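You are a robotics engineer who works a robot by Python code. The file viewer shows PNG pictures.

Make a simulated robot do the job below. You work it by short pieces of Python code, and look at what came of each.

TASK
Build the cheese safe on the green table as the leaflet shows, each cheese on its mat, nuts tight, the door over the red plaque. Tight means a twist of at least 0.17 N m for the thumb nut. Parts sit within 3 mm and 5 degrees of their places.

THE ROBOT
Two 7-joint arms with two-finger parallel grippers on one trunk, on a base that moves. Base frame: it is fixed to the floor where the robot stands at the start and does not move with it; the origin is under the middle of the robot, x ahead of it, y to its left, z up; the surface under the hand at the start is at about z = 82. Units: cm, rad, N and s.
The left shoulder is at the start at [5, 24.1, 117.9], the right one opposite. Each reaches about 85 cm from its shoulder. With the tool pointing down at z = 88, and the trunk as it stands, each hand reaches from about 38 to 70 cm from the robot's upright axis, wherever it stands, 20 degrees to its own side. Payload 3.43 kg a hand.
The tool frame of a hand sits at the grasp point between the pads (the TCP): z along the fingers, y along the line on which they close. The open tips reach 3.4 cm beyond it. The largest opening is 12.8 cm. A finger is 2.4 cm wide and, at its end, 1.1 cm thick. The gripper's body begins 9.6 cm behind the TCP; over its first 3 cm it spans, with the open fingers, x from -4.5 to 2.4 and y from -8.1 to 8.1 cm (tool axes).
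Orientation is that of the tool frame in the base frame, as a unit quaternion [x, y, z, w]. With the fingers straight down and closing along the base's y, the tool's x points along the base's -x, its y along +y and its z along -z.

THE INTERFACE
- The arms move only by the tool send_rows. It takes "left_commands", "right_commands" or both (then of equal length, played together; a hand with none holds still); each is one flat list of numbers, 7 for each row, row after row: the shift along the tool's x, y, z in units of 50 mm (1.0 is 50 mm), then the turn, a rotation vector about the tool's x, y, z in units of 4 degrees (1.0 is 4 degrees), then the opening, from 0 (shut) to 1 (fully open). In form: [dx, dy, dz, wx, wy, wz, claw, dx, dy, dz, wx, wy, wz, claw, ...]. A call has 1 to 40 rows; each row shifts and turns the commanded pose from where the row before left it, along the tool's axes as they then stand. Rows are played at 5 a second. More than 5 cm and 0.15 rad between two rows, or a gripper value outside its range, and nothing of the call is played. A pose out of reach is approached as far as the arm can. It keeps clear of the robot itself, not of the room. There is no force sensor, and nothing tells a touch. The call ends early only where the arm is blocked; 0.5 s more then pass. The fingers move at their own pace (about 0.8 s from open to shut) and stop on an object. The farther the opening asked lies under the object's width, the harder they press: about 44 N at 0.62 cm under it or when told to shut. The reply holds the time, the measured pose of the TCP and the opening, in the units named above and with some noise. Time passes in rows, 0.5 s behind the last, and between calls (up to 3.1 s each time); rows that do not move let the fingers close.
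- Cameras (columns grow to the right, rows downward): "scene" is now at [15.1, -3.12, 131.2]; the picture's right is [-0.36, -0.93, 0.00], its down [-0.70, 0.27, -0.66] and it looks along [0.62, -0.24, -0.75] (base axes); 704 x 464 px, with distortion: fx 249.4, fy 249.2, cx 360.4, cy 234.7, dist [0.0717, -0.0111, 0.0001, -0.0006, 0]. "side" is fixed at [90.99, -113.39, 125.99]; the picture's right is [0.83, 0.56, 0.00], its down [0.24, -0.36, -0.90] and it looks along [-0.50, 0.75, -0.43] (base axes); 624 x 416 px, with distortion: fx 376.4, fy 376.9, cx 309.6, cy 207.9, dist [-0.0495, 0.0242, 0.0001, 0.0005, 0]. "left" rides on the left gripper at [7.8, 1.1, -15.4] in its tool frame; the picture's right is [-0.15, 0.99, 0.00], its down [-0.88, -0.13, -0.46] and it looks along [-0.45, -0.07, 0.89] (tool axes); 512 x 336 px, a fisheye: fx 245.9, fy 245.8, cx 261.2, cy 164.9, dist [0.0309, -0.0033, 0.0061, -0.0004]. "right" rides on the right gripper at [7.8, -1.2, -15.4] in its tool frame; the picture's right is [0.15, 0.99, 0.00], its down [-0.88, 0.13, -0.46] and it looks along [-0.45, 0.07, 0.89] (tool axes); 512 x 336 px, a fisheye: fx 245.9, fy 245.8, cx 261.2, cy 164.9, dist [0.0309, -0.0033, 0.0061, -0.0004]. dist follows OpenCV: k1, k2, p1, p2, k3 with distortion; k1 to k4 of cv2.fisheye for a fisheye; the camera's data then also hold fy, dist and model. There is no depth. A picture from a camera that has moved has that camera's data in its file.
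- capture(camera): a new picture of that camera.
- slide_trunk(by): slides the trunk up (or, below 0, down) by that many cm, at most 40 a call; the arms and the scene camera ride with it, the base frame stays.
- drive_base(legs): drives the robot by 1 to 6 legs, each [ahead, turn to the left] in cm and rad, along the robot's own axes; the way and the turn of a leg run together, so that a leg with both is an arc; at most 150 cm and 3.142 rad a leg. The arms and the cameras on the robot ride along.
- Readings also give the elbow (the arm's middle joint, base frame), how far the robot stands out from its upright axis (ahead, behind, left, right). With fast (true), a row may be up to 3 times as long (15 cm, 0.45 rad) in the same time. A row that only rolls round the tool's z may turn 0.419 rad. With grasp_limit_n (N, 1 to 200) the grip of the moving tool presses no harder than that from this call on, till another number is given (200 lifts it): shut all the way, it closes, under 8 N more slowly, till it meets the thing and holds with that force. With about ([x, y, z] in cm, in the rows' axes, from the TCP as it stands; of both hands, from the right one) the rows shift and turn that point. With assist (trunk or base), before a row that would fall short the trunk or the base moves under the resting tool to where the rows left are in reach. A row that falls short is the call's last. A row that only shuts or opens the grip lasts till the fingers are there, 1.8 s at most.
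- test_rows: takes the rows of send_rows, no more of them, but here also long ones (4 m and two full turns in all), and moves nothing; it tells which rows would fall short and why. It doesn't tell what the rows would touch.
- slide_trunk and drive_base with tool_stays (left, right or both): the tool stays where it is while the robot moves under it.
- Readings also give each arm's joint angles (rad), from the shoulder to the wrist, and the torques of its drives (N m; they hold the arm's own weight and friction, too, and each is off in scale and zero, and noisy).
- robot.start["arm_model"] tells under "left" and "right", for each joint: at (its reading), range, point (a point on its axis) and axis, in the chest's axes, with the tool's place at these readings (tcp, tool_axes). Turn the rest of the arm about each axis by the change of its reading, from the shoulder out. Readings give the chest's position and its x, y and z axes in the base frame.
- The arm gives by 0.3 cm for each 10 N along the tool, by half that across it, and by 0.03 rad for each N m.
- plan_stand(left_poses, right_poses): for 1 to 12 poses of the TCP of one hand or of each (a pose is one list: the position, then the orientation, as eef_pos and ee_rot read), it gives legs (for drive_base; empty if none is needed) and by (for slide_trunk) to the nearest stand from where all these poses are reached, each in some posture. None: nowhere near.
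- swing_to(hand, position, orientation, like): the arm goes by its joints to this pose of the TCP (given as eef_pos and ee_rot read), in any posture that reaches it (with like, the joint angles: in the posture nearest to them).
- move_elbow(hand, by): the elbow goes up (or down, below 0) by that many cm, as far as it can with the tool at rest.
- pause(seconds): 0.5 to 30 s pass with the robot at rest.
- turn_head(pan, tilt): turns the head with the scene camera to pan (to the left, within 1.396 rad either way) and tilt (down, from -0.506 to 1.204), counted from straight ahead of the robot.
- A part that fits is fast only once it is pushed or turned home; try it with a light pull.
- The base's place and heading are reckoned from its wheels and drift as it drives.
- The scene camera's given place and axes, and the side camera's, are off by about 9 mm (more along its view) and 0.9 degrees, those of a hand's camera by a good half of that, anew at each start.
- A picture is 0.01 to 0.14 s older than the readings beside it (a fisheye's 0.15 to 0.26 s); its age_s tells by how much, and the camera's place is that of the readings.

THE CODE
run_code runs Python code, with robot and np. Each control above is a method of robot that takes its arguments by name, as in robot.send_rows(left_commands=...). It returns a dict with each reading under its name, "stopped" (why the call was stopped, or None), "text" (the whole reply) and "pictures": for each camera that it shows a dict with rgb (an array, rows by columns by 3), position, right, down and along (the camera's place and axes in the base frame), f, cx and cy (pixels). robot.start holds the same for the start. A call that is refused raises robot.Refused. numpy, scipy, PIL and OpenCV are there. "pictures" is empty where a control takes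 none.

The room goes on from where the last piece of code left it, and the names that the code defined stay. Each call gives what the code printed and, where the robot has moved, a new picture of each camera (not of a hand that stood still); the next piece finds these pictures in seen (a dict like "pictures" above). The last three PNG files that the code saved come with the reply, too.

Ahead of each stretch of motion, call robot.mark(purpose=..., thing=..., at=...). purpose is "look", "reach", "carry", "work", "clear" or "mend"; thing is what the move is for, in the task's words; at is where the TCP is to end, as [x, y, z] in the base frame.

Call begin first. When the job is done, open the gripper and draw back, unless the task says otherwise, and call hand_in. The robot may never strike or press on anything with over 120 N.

Request:
begin()

```text
The code runs in /workdir/runs/start0.
clock: 0.0
left_eef_pos: [30.07, -5.27, 113.76]
left_ee_rot: [0.0, 1.0, -0.002, 0.0]
left_opening: 12.8
left_joint angles: [2.154, 0.082, -1.496, 1.702, -0.979, 1.604, -1.487]
left_joint torques: [12.57, 2.81, 5.46, -2.61, 0.04, 0.04, -0.01]
left_elbow: [30.71, 24.66, 134.87]
right_eef_pos: [26.1, -40.46, 113.65]
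right_ee_rot: [0.0, 1.0, 0.0, 0.0]
right_opening: 12.78
right_joint angles: [0.621, 1.874, -0.054, 2.14, 2.121, -1.901, 0.557]
right_joint torques: [2.8, 9.86, 6.44, -3.07, 0.0, 0.03, 0.01]
right_elbow: [0.99, -53.39, 126.56]
trunk travel left (down, up): [-35.0, 5.1]
robot x, y, heading: [0.31, -0.31, 0.004]
stands out: [37.2, 28.0, 30.2, 60.8]
chest position: [-0.09, 0.03, 117.9]
chest axes: [[1.0, 0.0, 0.0], [0.0, 1.0, 0.0], [0.0, 0.0, 1.0]]
head pan, tilt: [-0.368, 0.846]
at 0 s; pictures: scene, right, left, side
```

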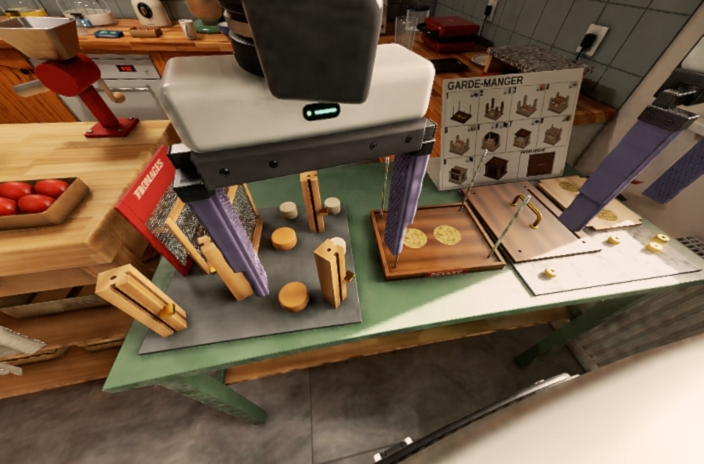

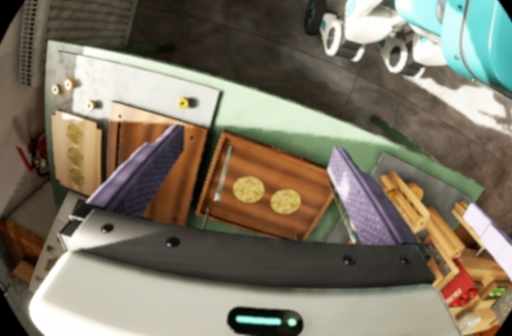

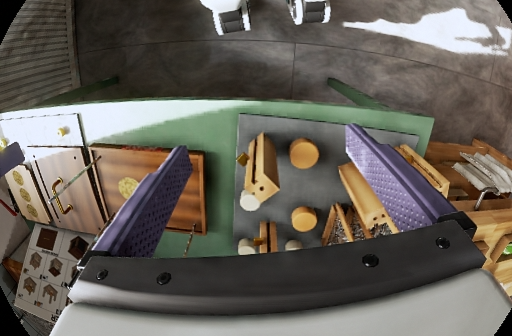

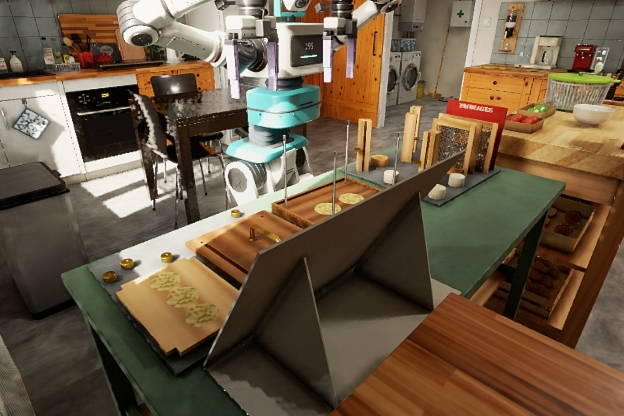

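```python
import numpy as np, cv2, os
from PIL import Image
print(robot.start.keys())
for k,v in robot.start.items():
    if k not in('pictures','text'): print(k, v)
for k,p in robot.start['pictures'].items():
    print(k, {a:(b if a!='rgb' else b.shape) for a,b in p.items()})
print([m for m in dir(robot) if not m.startswith('_')])
def crop(p,x0,y0,x1,y1,s,name):
    im=p['rgb'] if isinstance(p,dict) else p
    c=cv2.resize(np.ascontiguousarray(im[y0:y1,x0:x1]),None,fx=s,fy=s,interpolation=cv2.INTER_CUBIC)
    Image.fromarray(c).save(name)
P0=robot.start['pictures']
crop(P0['scene'],425,55,600,200,7,'a.png')
crop(P0['scene'],80,130,400,380,4,'b.png')
crop(P0['scene'],360,140,704,320,4,'c.png')
```

```text
dict_keys(['stopped', 'text', 'clock', 'left_eef_pos', 'left_ee_rot', 'left_opening', 'left_joint angles', 'left_joint torques', 'left_elbow', 'right_eef_pos', 'right_ee_rot', 'right_opening', 'right_joint angles', 'right_joint torques', 'right_elbow', 'trunk travel left (down, up)', 'robot x, y, heading', 'stands out', 'chest position', 'chest axes', 'head pan, tilt', 'pictures', 'arm_model'])
stopped None
clock 0.0
left_eef_pos [30.07, -5.27, 113.76]
left_ee_rot [0.0, 1.0, -0.002, 0.0]
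left_opening 12.8
left_joint angles [2.154, 0.082, -1.496, 1.702, -0.979, 1.604, -1.487]
left_joint torques [12.57, 2.81, 5.46, -2.61, 0.04, 0.04, -0.01]
left_elbow [30.71, 24.66, 134.87]
right_eef_pos [26.1, -40.46, 113.65]
right_ee_rot [0.0, 1.0, 0.0, 0.0]
right_opening 12.78
right_joint angles [0.621, 1.874, -0.054, 2.14, 2.121, -1.901, 0.557]
right_joint torques [2.8, 9.86, 6.44, -3.07, 0.0, 0.03, 0.01]
right_elbow [0.99, -53.39, 126.56]
trunk travel left (down, up) [-35.0, 5.1]
robot x, y, heading [0.31, -0.31, 0.004]
stands out [37.2, 28.0, 30.2, 60.8]
chest position [-0.09, 0.03, 117.9]
chest axes [[1.0, 0.0, 0.0], [0.0, 1.0, 0.0], [0.0, 0.0, 1.0]]
head pan, tilt [-0.368, 0.846]
arm_model {'left': {'at': [2.15304, 0.08168, -1.4954, 1.70187, -0.97983, 1.60466, -1.4865], 'range': [[-1.15192, 2.96706], [-0.40143, 2.56563], [-2.56563, 2.56563], [0.03491, 2.51327], [-2.86234, 2.86234], [-2.00713, 2.00713], [-3.00197, 3.00197]], 'point': [[5.0, 17.67, 0.0], [5.0, 24.11, 0.0], [12.74, 24.87, 5.1], [30.86, 24.66, 17.2], [31.73, 15.0, 18.66], [30.04, -5.32, 19.37], [30.05, -5.33, 13.87]], 'axis': [[0.0, -1.0, 0.0], [-0.5499, 0.0, 0.8352], [-0.8325, -0.0816, -0.5481], [0.5535, -0.075, -0.8295], [0.0824, 0.996, -0.0351], [0.9966, -0.0824, 0.0006], [-0.0005, 0.0013, 1.0]], 'slides': [False, False, False, False, False, False, False], 'tcp': [30.06, -5.35, -4.23], 'tool_axes': [[-1.0, -0.0017, -0.0005], [-0.0017, 1.0, -0.0013], [0.0005, -0.0013, -1.0]]}, 'right': {'at': [0.62169, 1.87361, -0.0548, 2.13908, 2.12092, -1.89979, 0.55746], 'range': [[-1.15192, 2.96706], [-0.40143, 2.56563], [-2.56563, 2.56563], [0.03491, 2.51327], [-2.86234, 2.86234], [-2.00713, 2.00713], [-3.00197, 3.00197]], 'point': [[5.0, -17.68, 0.0], [5.0, -24.12, 0.0], [3.38, -32.99, 2.25], [1.3, -53.74, 8.59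], [9.63, -50.56, 12.69], [26.01, -40.37, 19.3], [26.01, -40.36, 13.8]], 'axis': [[0.0, -1.0, 0.0], [-0.8129, 0.0, -0.5824], [-0.1737, -0.9545, 0.2425], [-0.5105, 0.2978, 0.8067], [0.8033, 0.4999, 0.3238], [0.5284, -0.849, -0.0003], [0.0004, 0.0006, -1.0]], 'slides': [False, False, False, False, False, False, False], 'tcp': [26.02, -40.35, -4.3], 'tool_axes': [[-1.0, 0.0007, -0.0004], [0.0007, 1.0, 0.0006], [0.0004, 0.0006, -1.0]]}}
scene {'position': array([ 15.1 ,  -3.12, 131.2 ]), 'right': array([-0.3593, -0.9332,  0.    ]), 'down': array([-0.6993,  0.2693, -0.6622]), 'along': array([ 0.618 , -0.238 , -0.7493]), 'f': 249.4, 'cx': 360.4, 'cy': 234.7, 'fy': 249.2, 'dist': array([ 0.0717, -0.0111,  0.0001, -0.0006,  0.    ]), 'model': 'radial', 'age_s': 0.028, 'rgb': (464, 704, 3)}
right {'position': array([ 18.34, -41.57, 129.07]), 'right': array([-1.466e-01,  9.892e-01,  4.000e-04]), 'down': array([0.8807, 0.1303, 0.4555]), 'along': array([ 0.4506,  0.0671, -0.8902]), 'f': 245.9, 'cx': 261.2, 'cy': 164.9, 'fy': 245.8, 'dist': array([ 0.0309, -0.0033,  0.0061, -0.0004]), 'model': 'fisheye', 'age_s': 0.19, 'rgb': (336, 512, 3)}
left {'position': array([ 22.33,  -4.14, 128.99]), 'right': array([ 1.437e-01,  9.896e-01, -8.000e-04]), 'down': array([ 0.8795, -0.1274,  0.4585]), 'along': array([ 0.4537, -0.0665, -0.8887]), 'f': 245.9, 'cx': 261.2, 'cy': 164.9, 'fy': 245.8, 'dist': array([ 0.0309, -0.0033,  0.0061, -0.0004]), 'model': 'fisheye', 'age_s': 0.23, 'rgb': (336, 512, 3)}
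side {'position': array([  90.99, -113.39,  125.99]), 'right': array([0.8292, 0.5589, 0.    ]), 'down': array([ 0.2409, -0.3575, -0.9023]), 'along': array([-0.5043,  0.7482, -0.4311]), 'f': 376.4, 'cx': 309.6, 'cy': 207.9, 'fy': 376.9, 'dist': array([-0.0495,  0.0242,  0.0001,  0.0005,  0.    ]), 'model': 'radial', 'age_s': 0.094, 'rgb': (416, 624, 3)}
['Refused', 'start']
at 0 s; pictures: a.png, b.png, c.png
```

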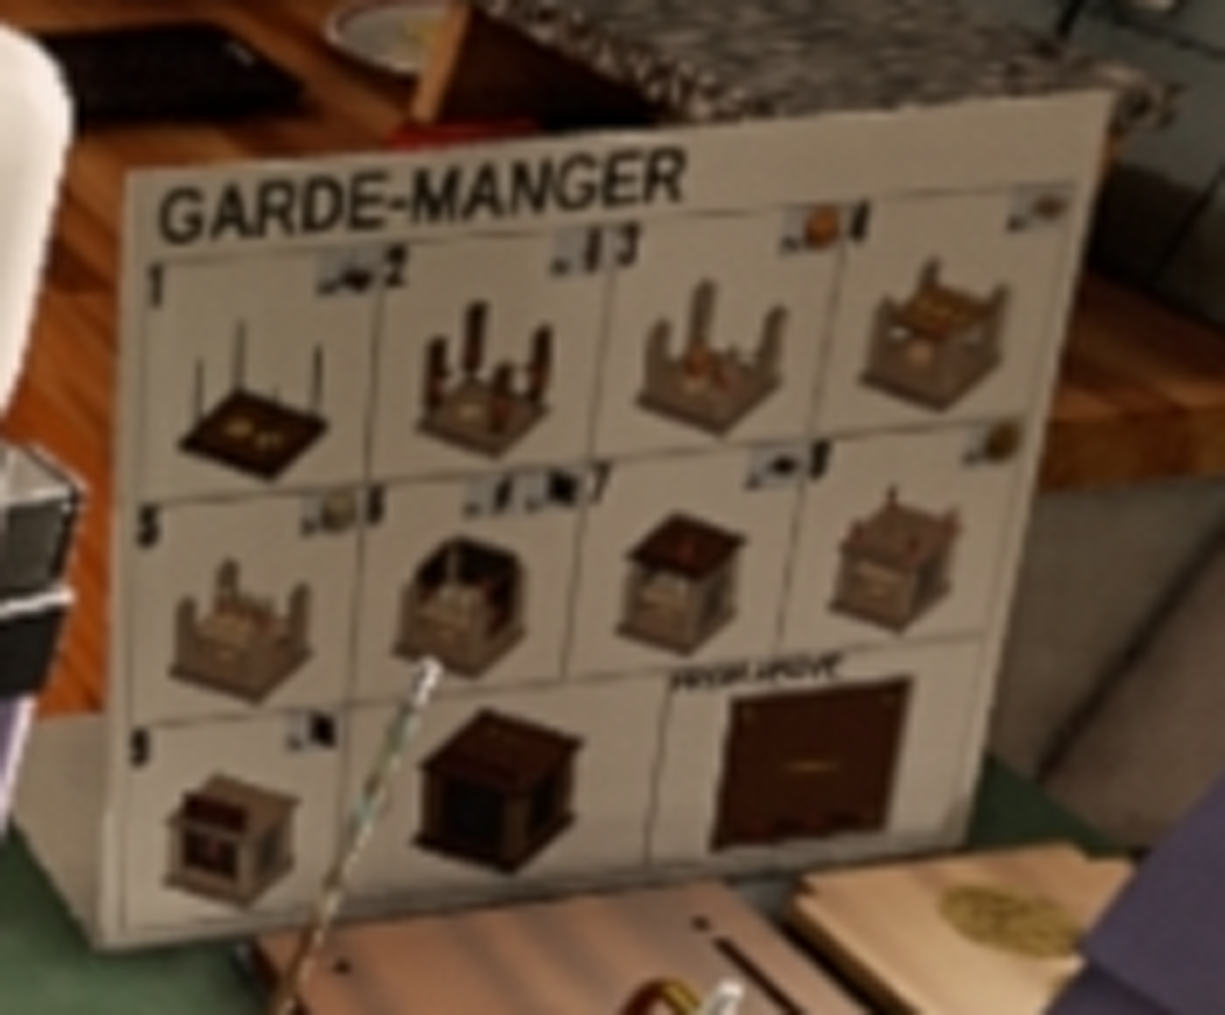

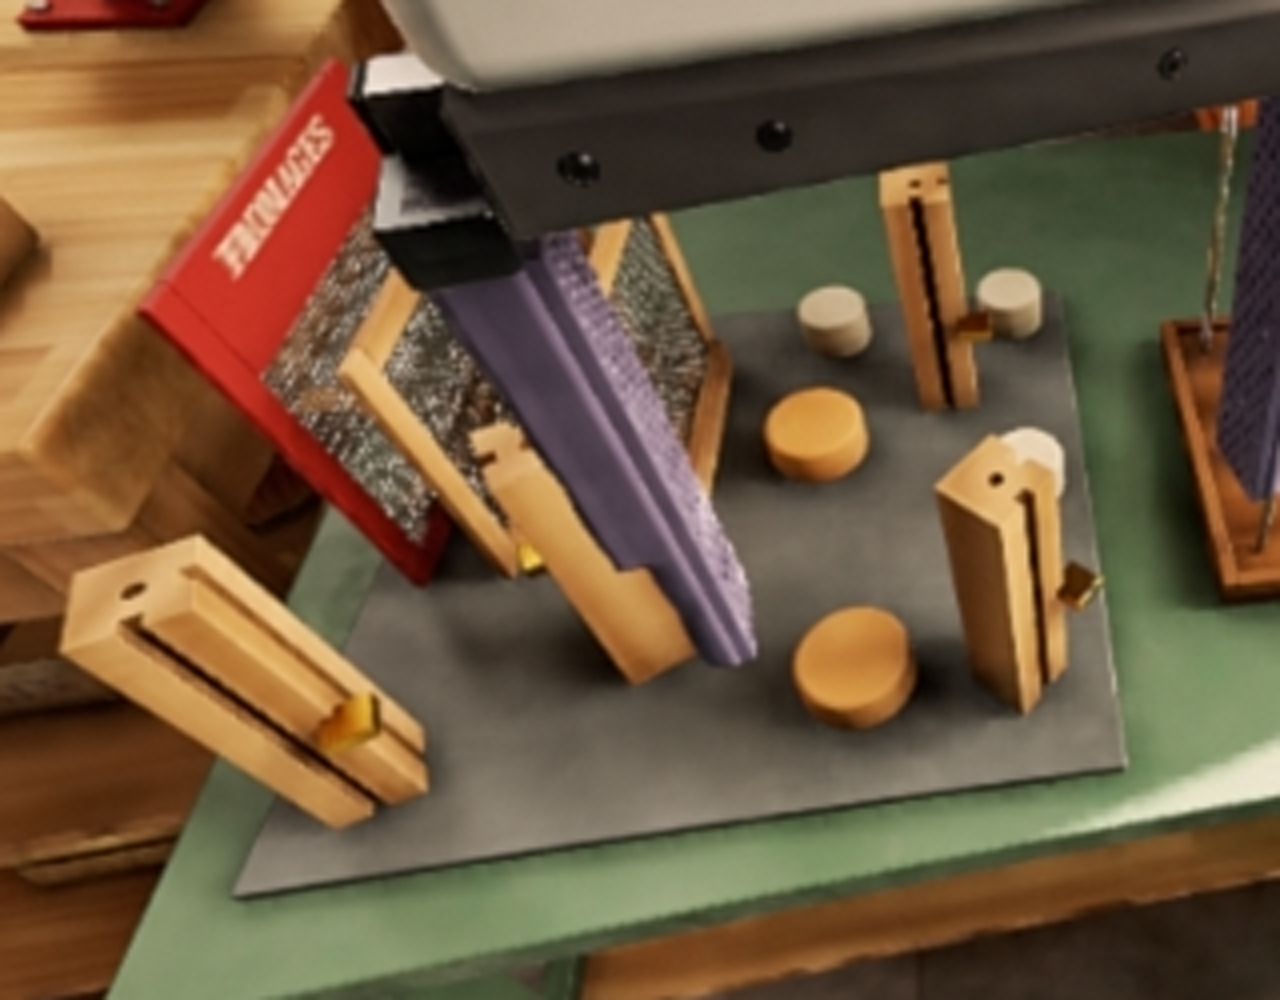

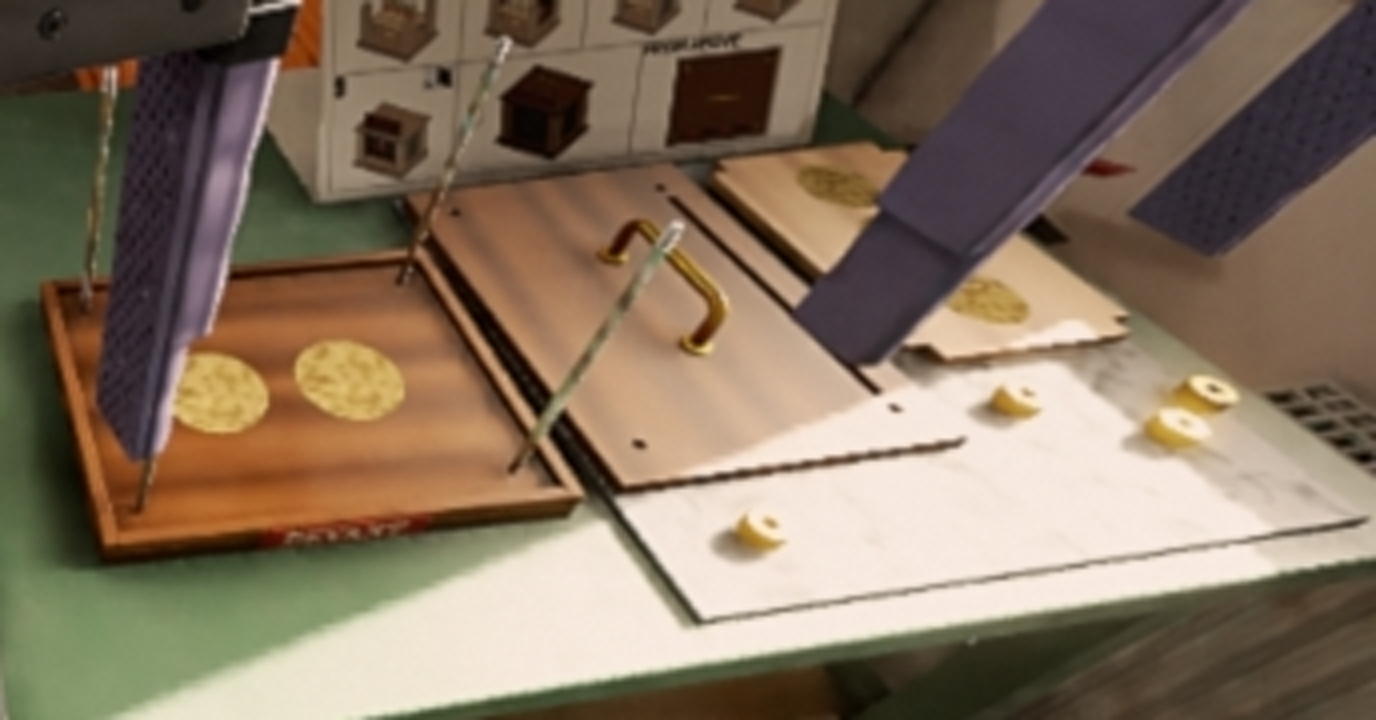

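```python
def avg(cam,n=6):
    ps=[robot.capture(camera=cam)['pictures'][cam] for i in range(n)]
    p=dict(ps[-1]); p['rgb']=np.mean([q['rgb'].astype(float) for q in ps],0).round().astype(np.uint8)
    return p
r=robot.capture(camera='side'); print(r['text'], r.keys())
A={c:avg(c) for c in ['scene','left','right','side']}
print(robot.capture(camera='side')['text'])
crop(A['side'],330,80,530,220,7,'a.png')
crop(A['left'],220,100,470,270,5.5,'b.png')
crop(A['right'],40,30,360,260,4,'c.png')
```

```text
taken dict_keys(['stopped', 'text', 'taken', 'pictures'])
taken
at 0 s; pictures: a.png, b.png, c.png
```

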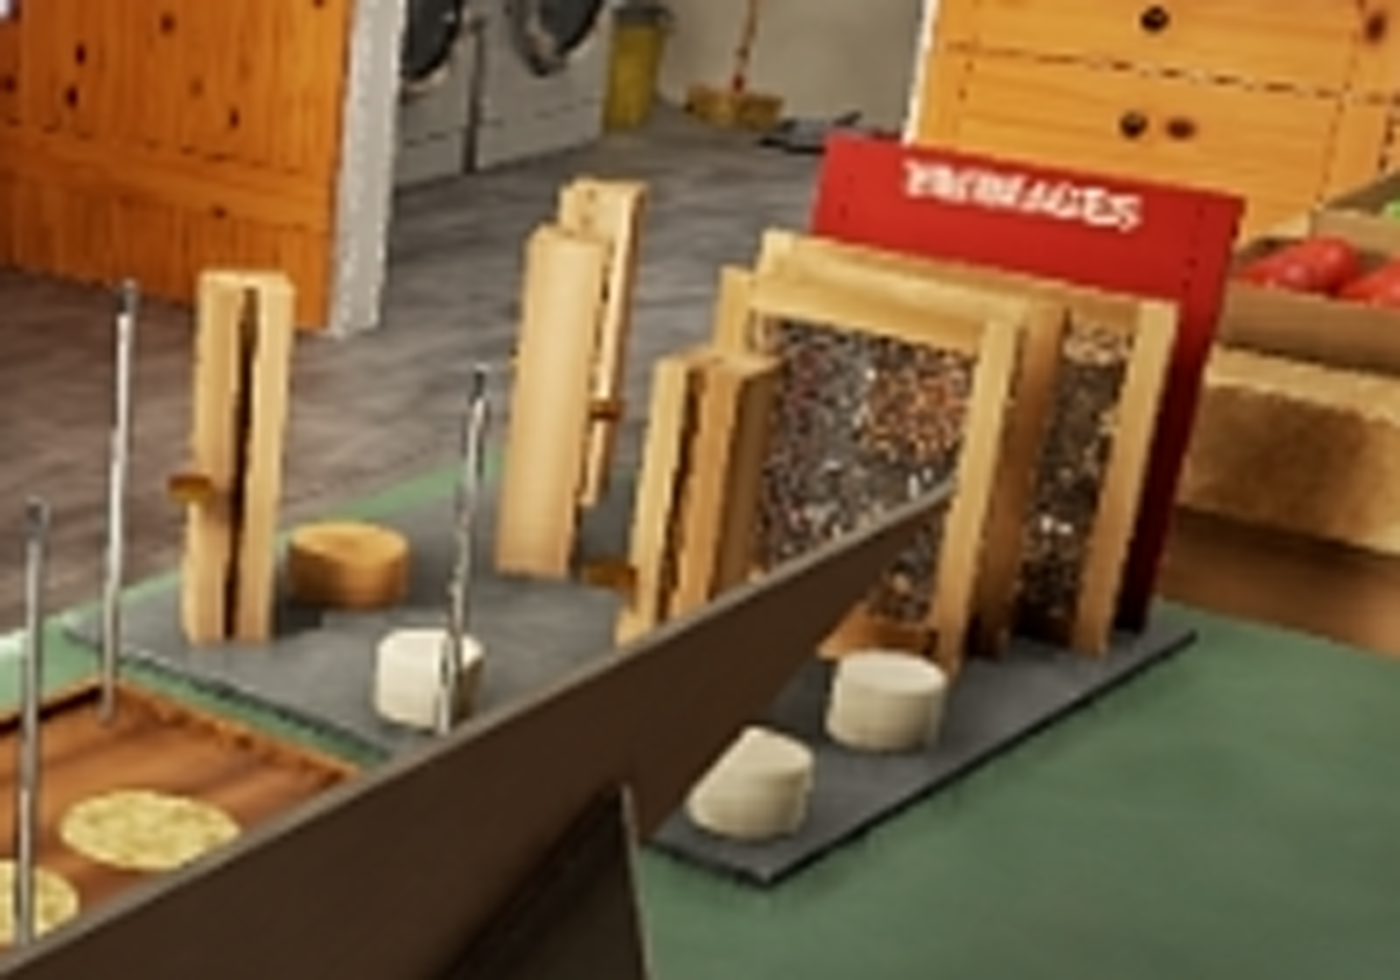

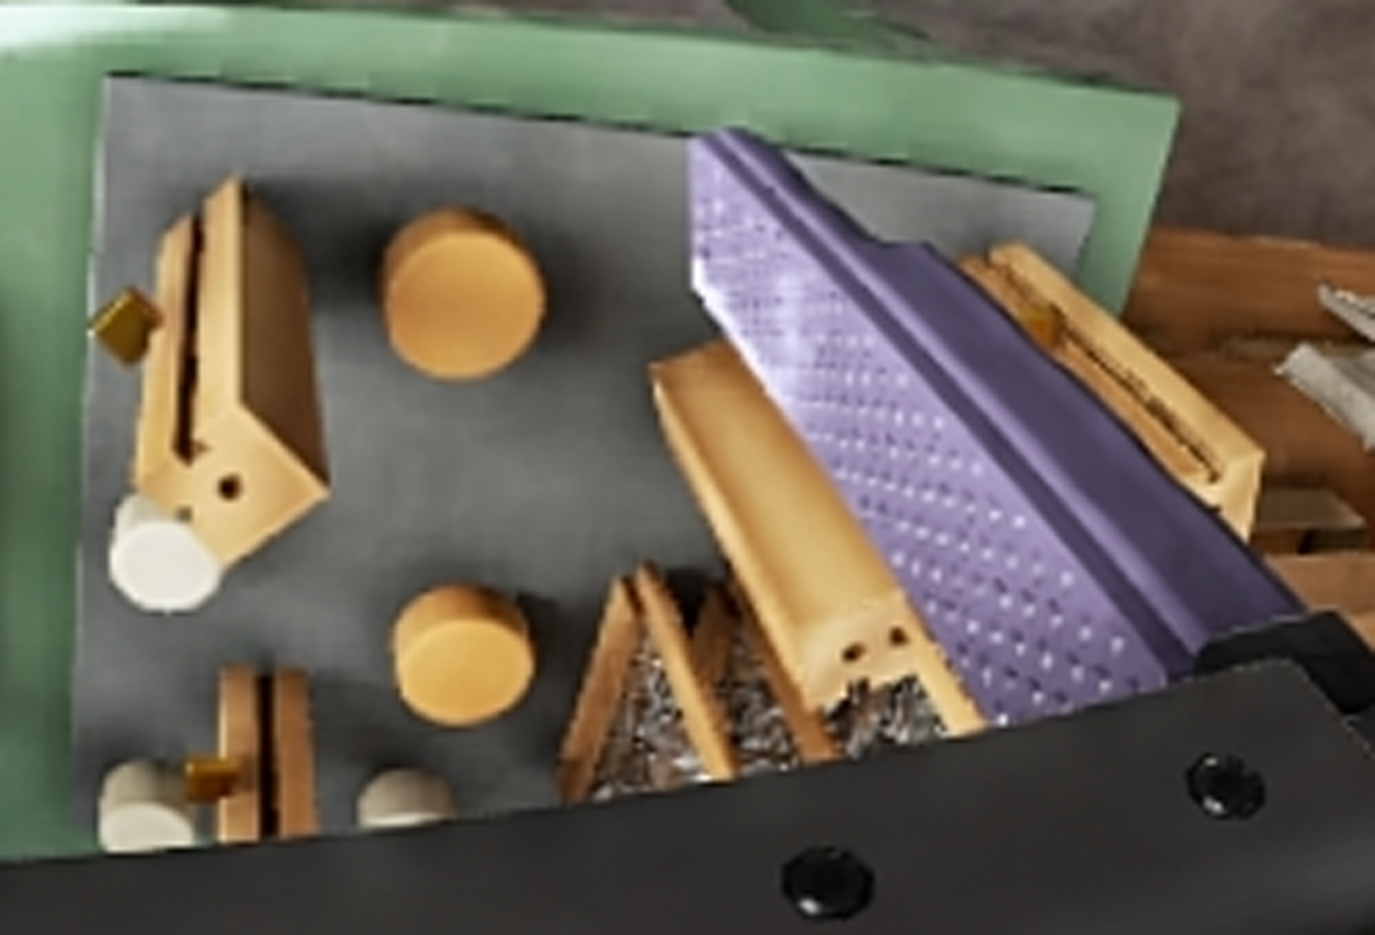

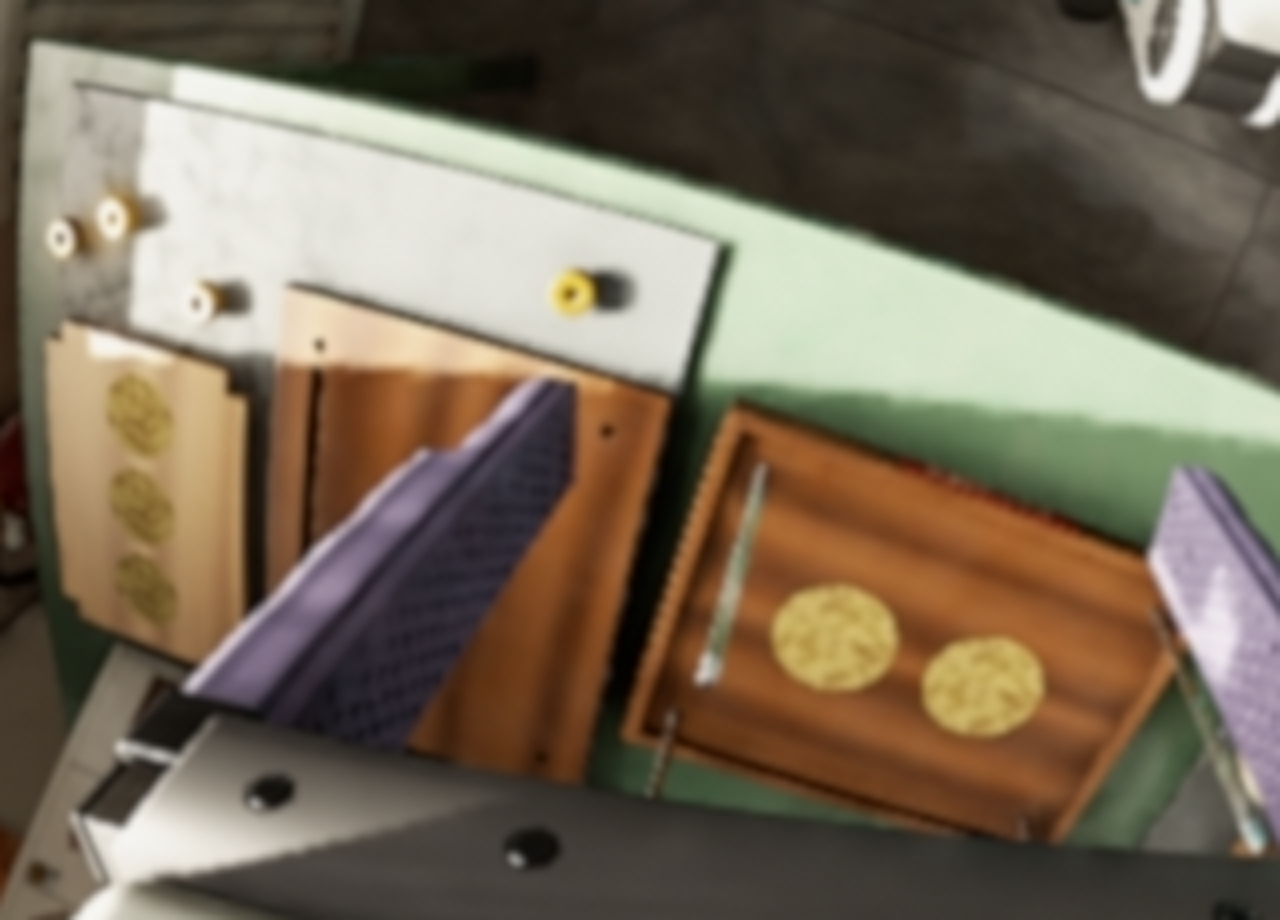

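```python
from scipy.spatial.transform import Rotation as Rot
from scipy.optimize import least_squares
def Kof(p): return np.array([[p['f'],0,p['cx']],[0,p['fy'],p['cy']],[0,0,1.]])
def Rof(p):
    R=np.array([p['right'],p['down'],p['along']],float).T
    u,s,vt=np.linalg.svd(R); return u@vt
def proj(p,X):
    X=np.asarray(X,float); sh=X.shape[:-1]
    Xc=(X.reshape(-1,3)-p['position'])@Rof(p)
    d=p['dist']
    if p['model']=='fisheye':
        r=np.hypot(Xc[:,0],Xc[:,1]); th=np.arctan2(r,Xc[:,2])
        td=th*(1+d[0]*th**2+d[1]*th**4+d[2]*th**6+d[3]*th**8)
        s=td/np.maximum(r,1e-9); x=Xc[:,0]*s; y=Xc[:,1]*s
    else:
        z=np.maximum(Xc[:,2],1e-3)
        a=Xc[:,0]/z; b=Xc[:,1]/z; r2=np.minimum(a*a+b*b,4.5)
        k=1+d[0]*r2+d[1]*r2**2+d[4]*r2**3
        x=a*k+2*d[2]*a*b+d[3]*(r2+2*a*a); y=b*k+d[2]*(r2+2*b*b)+2*d[3]*a*b
    return np.stack([x*p['f']+p['cx'],y*p['fy']+p['cy']],-1).reshape(sh+(2,))
def ray(p,uv):
    uv=np.asarray(uv,float); x=(uv[0]-p['cx'])/p['f']; y=(uv[1]-p['cy'])/p['fy']; d=p['dist']
    if p['model']=='fisheye':
        td=np.hypot(x,y); th=td
        for i in range(20): th=td/(1+d[0]*th**2+d[1]*th**4+d[2]*th**6+d[3]*th**8)
        v=np.array([x/max(td,1e-9)*np.sin(th),y/max(td,1e-9)*np.sin(th),np.cos(th)])
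    else:
        a,b=x,y
        for i in range(50):
            r2=a*a+b*b;k=1+d[0]*r2+d[1]*r2**2+d[4]*r2**3
            a=(x-2*d[2]*a*b-d[3]*(r2+2*a*a))/k; b=(y-d[2]*(r2+2*b*b)-2*d[3]*a*b)/k
        v=np.array([a,b,1]); v/=np.linalg.norm(v)
    return Rof(p)@v
def onz(p,uv,z):
    v=ray(p,uv); return p['position']+v*(z-p['position'][2])/v[2]
def tri(obs):
    M=np.zeros((3,3));b=np.zeros(3)
    for p,uv in obs:
        v=ray(p,uv);Q=np.eye(3)-np.outer(v,v);M+=Q;b+=Q@p['position']
    X=np.linalg.solve(M,b); return X,[np.round(proj(p,X)-uv,1) for p,uv in obs]
def top(p,x0,x1,y0,y1,z,s=12,name=None,grid=5):
    # picture: up=+x, left=+y
    xs=x1-np.arange(int((x1-x0)*s))/s; ys=y1-np.arange(int((y1-y0)*s))/s
    X=np.stack(np.broadcast_arrays(xs[:,None],ys[None,:],z),-1)
    uv=proj(p,X).astype(np.float32)
    im=cv2.remap(p['rgb'],uv[...,0],uv[...,1],cv2.INTER_CUBIC)
    if grid:
        ov=im.copy()
        for x in np.arange(np.ceil(x0/grid)*grid,x1,grid):
            r=int(round((x1-x)*s)); cv2.line(ov,(0,r),(im.shape[1],r),(0,255,255),1)
        for y in np.arange(np.ceil(y0/grid)*grid,y1,grid):
            c=int(round((y1-y)*s)); cv2.line(ov,(c,0),(c,im.shape[0]),(0,255,255),1)
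        im=cv2.addWeighted(ov,.35,im,.65,0)
        for x in np.arange(np.ceil(x0/grid)*grid,x1,grid):
            cv2.putText(im,'%g'%x,(2,int((x1-x)*s)-2),0,.45,(0,255,255),1)
        for y in np.arange(np.ceil(y0/grid)*grid,y1,grid):
            cv2.putText(im,'%g'%y,(int((y1-y)*s)+2,12),0,.45,(0,255,255),1)
    if name: Image.fromarray(im).save(name)
    return im
top(A['scene'],15,85,-95,35,82.5,11,'a.png')
top(A['left'],15,85,-95,35,82.5,11,'b.png')
top(A['right'],15,85,-95,35,82.5,11,'c.png')
```

```text
at 0 s; pictures: a.png, b.png, c.png
```

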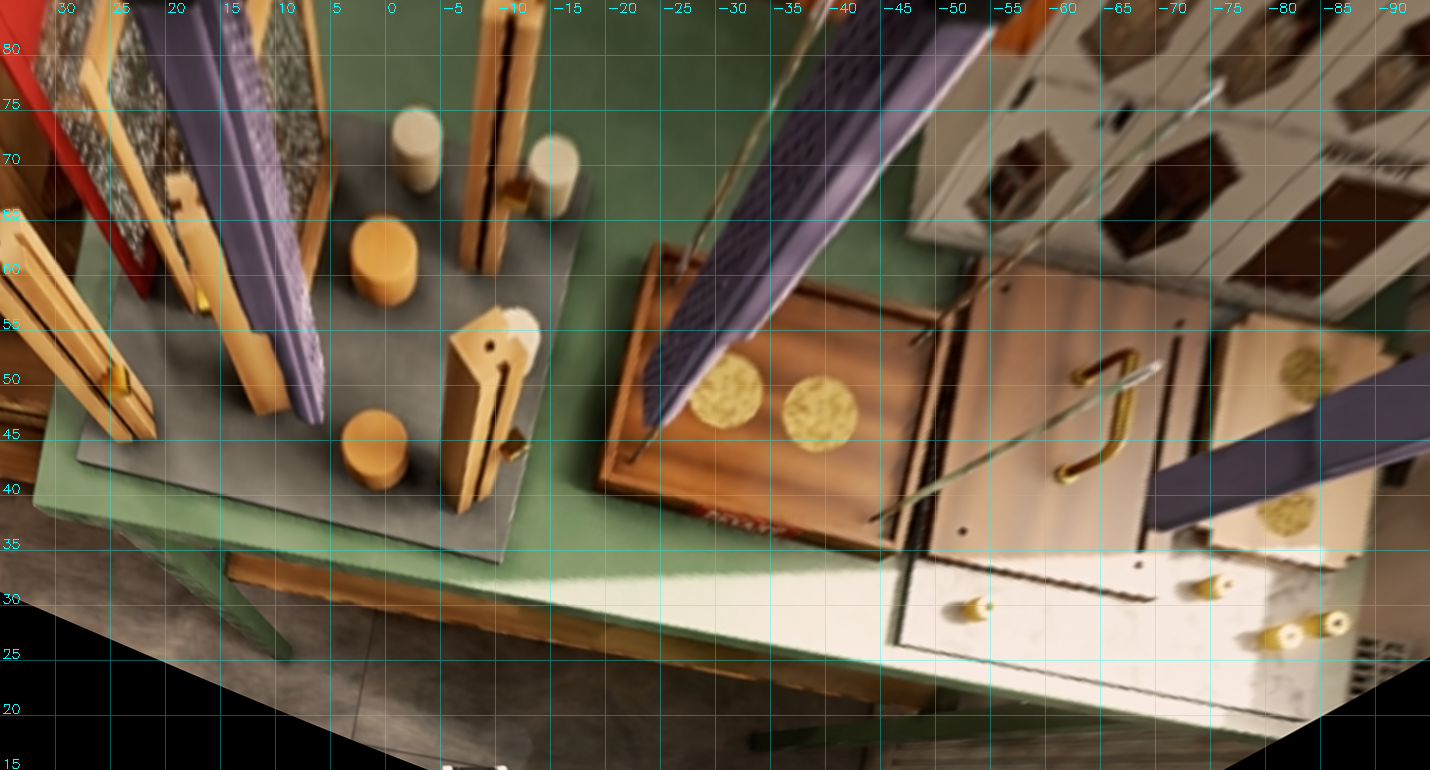

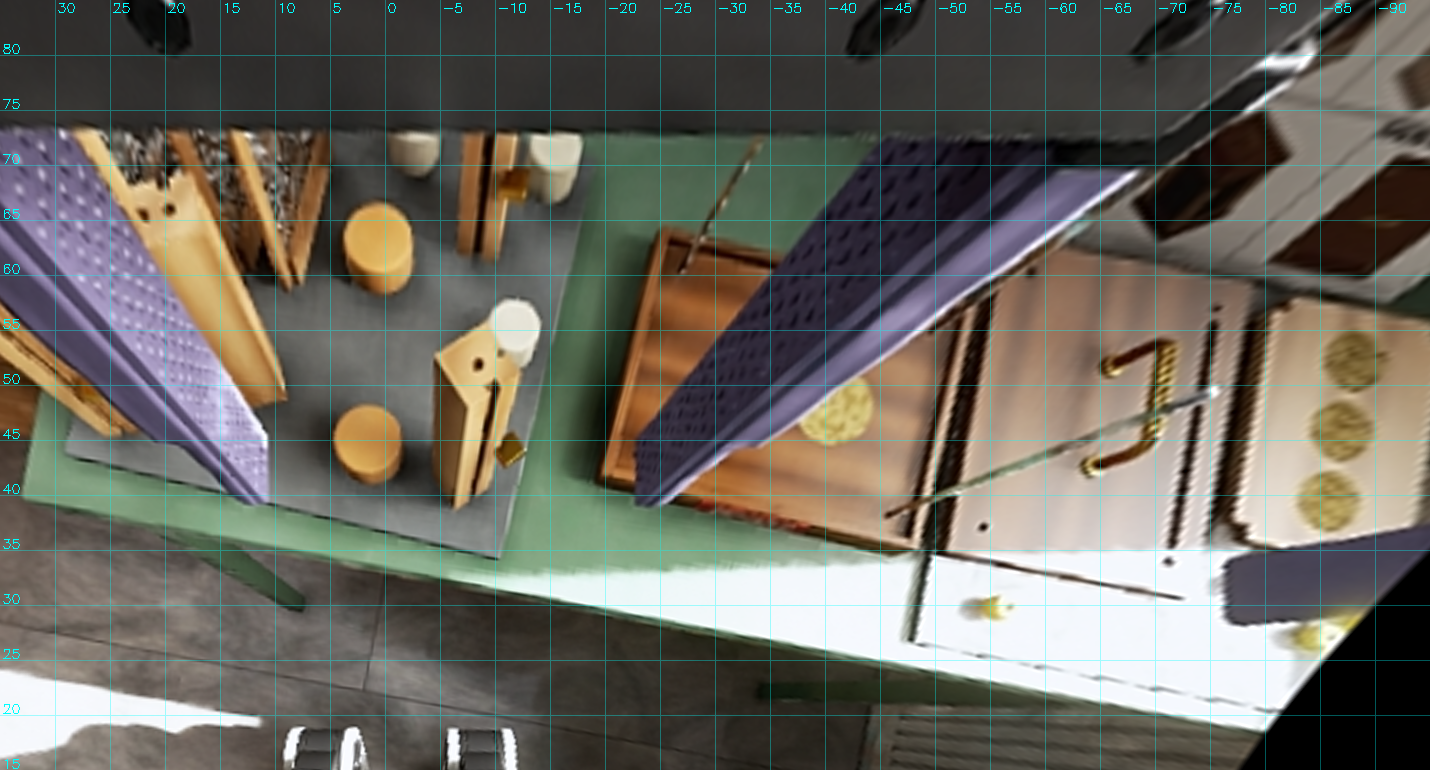

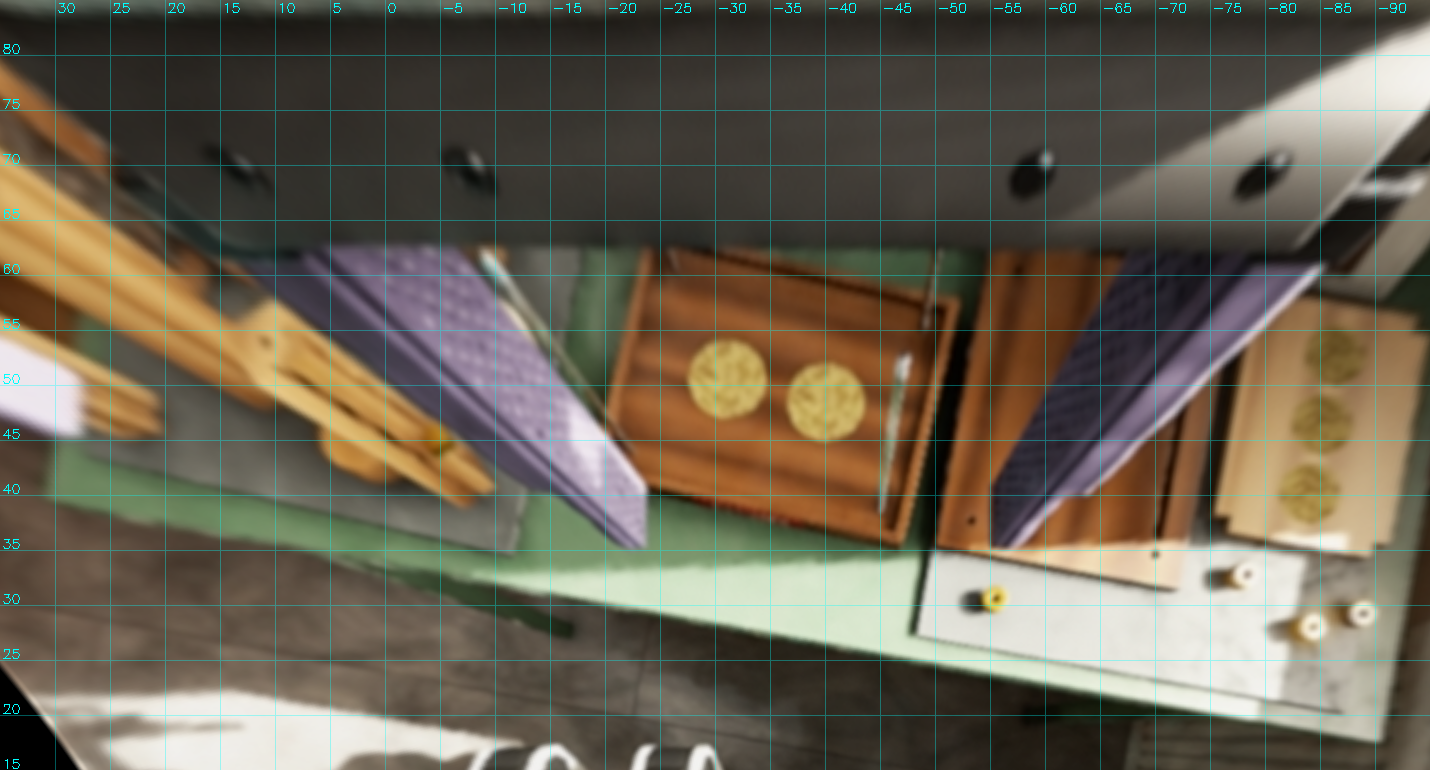

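```python
import time
print(os.cpu_count())
crop(A['side'],70,190,330,390,5.4,'a.png')
crop(A['side'],100,0,420,260,4,'b.png')
crop(A['left'],10,205,110,325,9,'c.png')
```

```text
2
at 0 s; pictures: a.png, b.png, c.png
```

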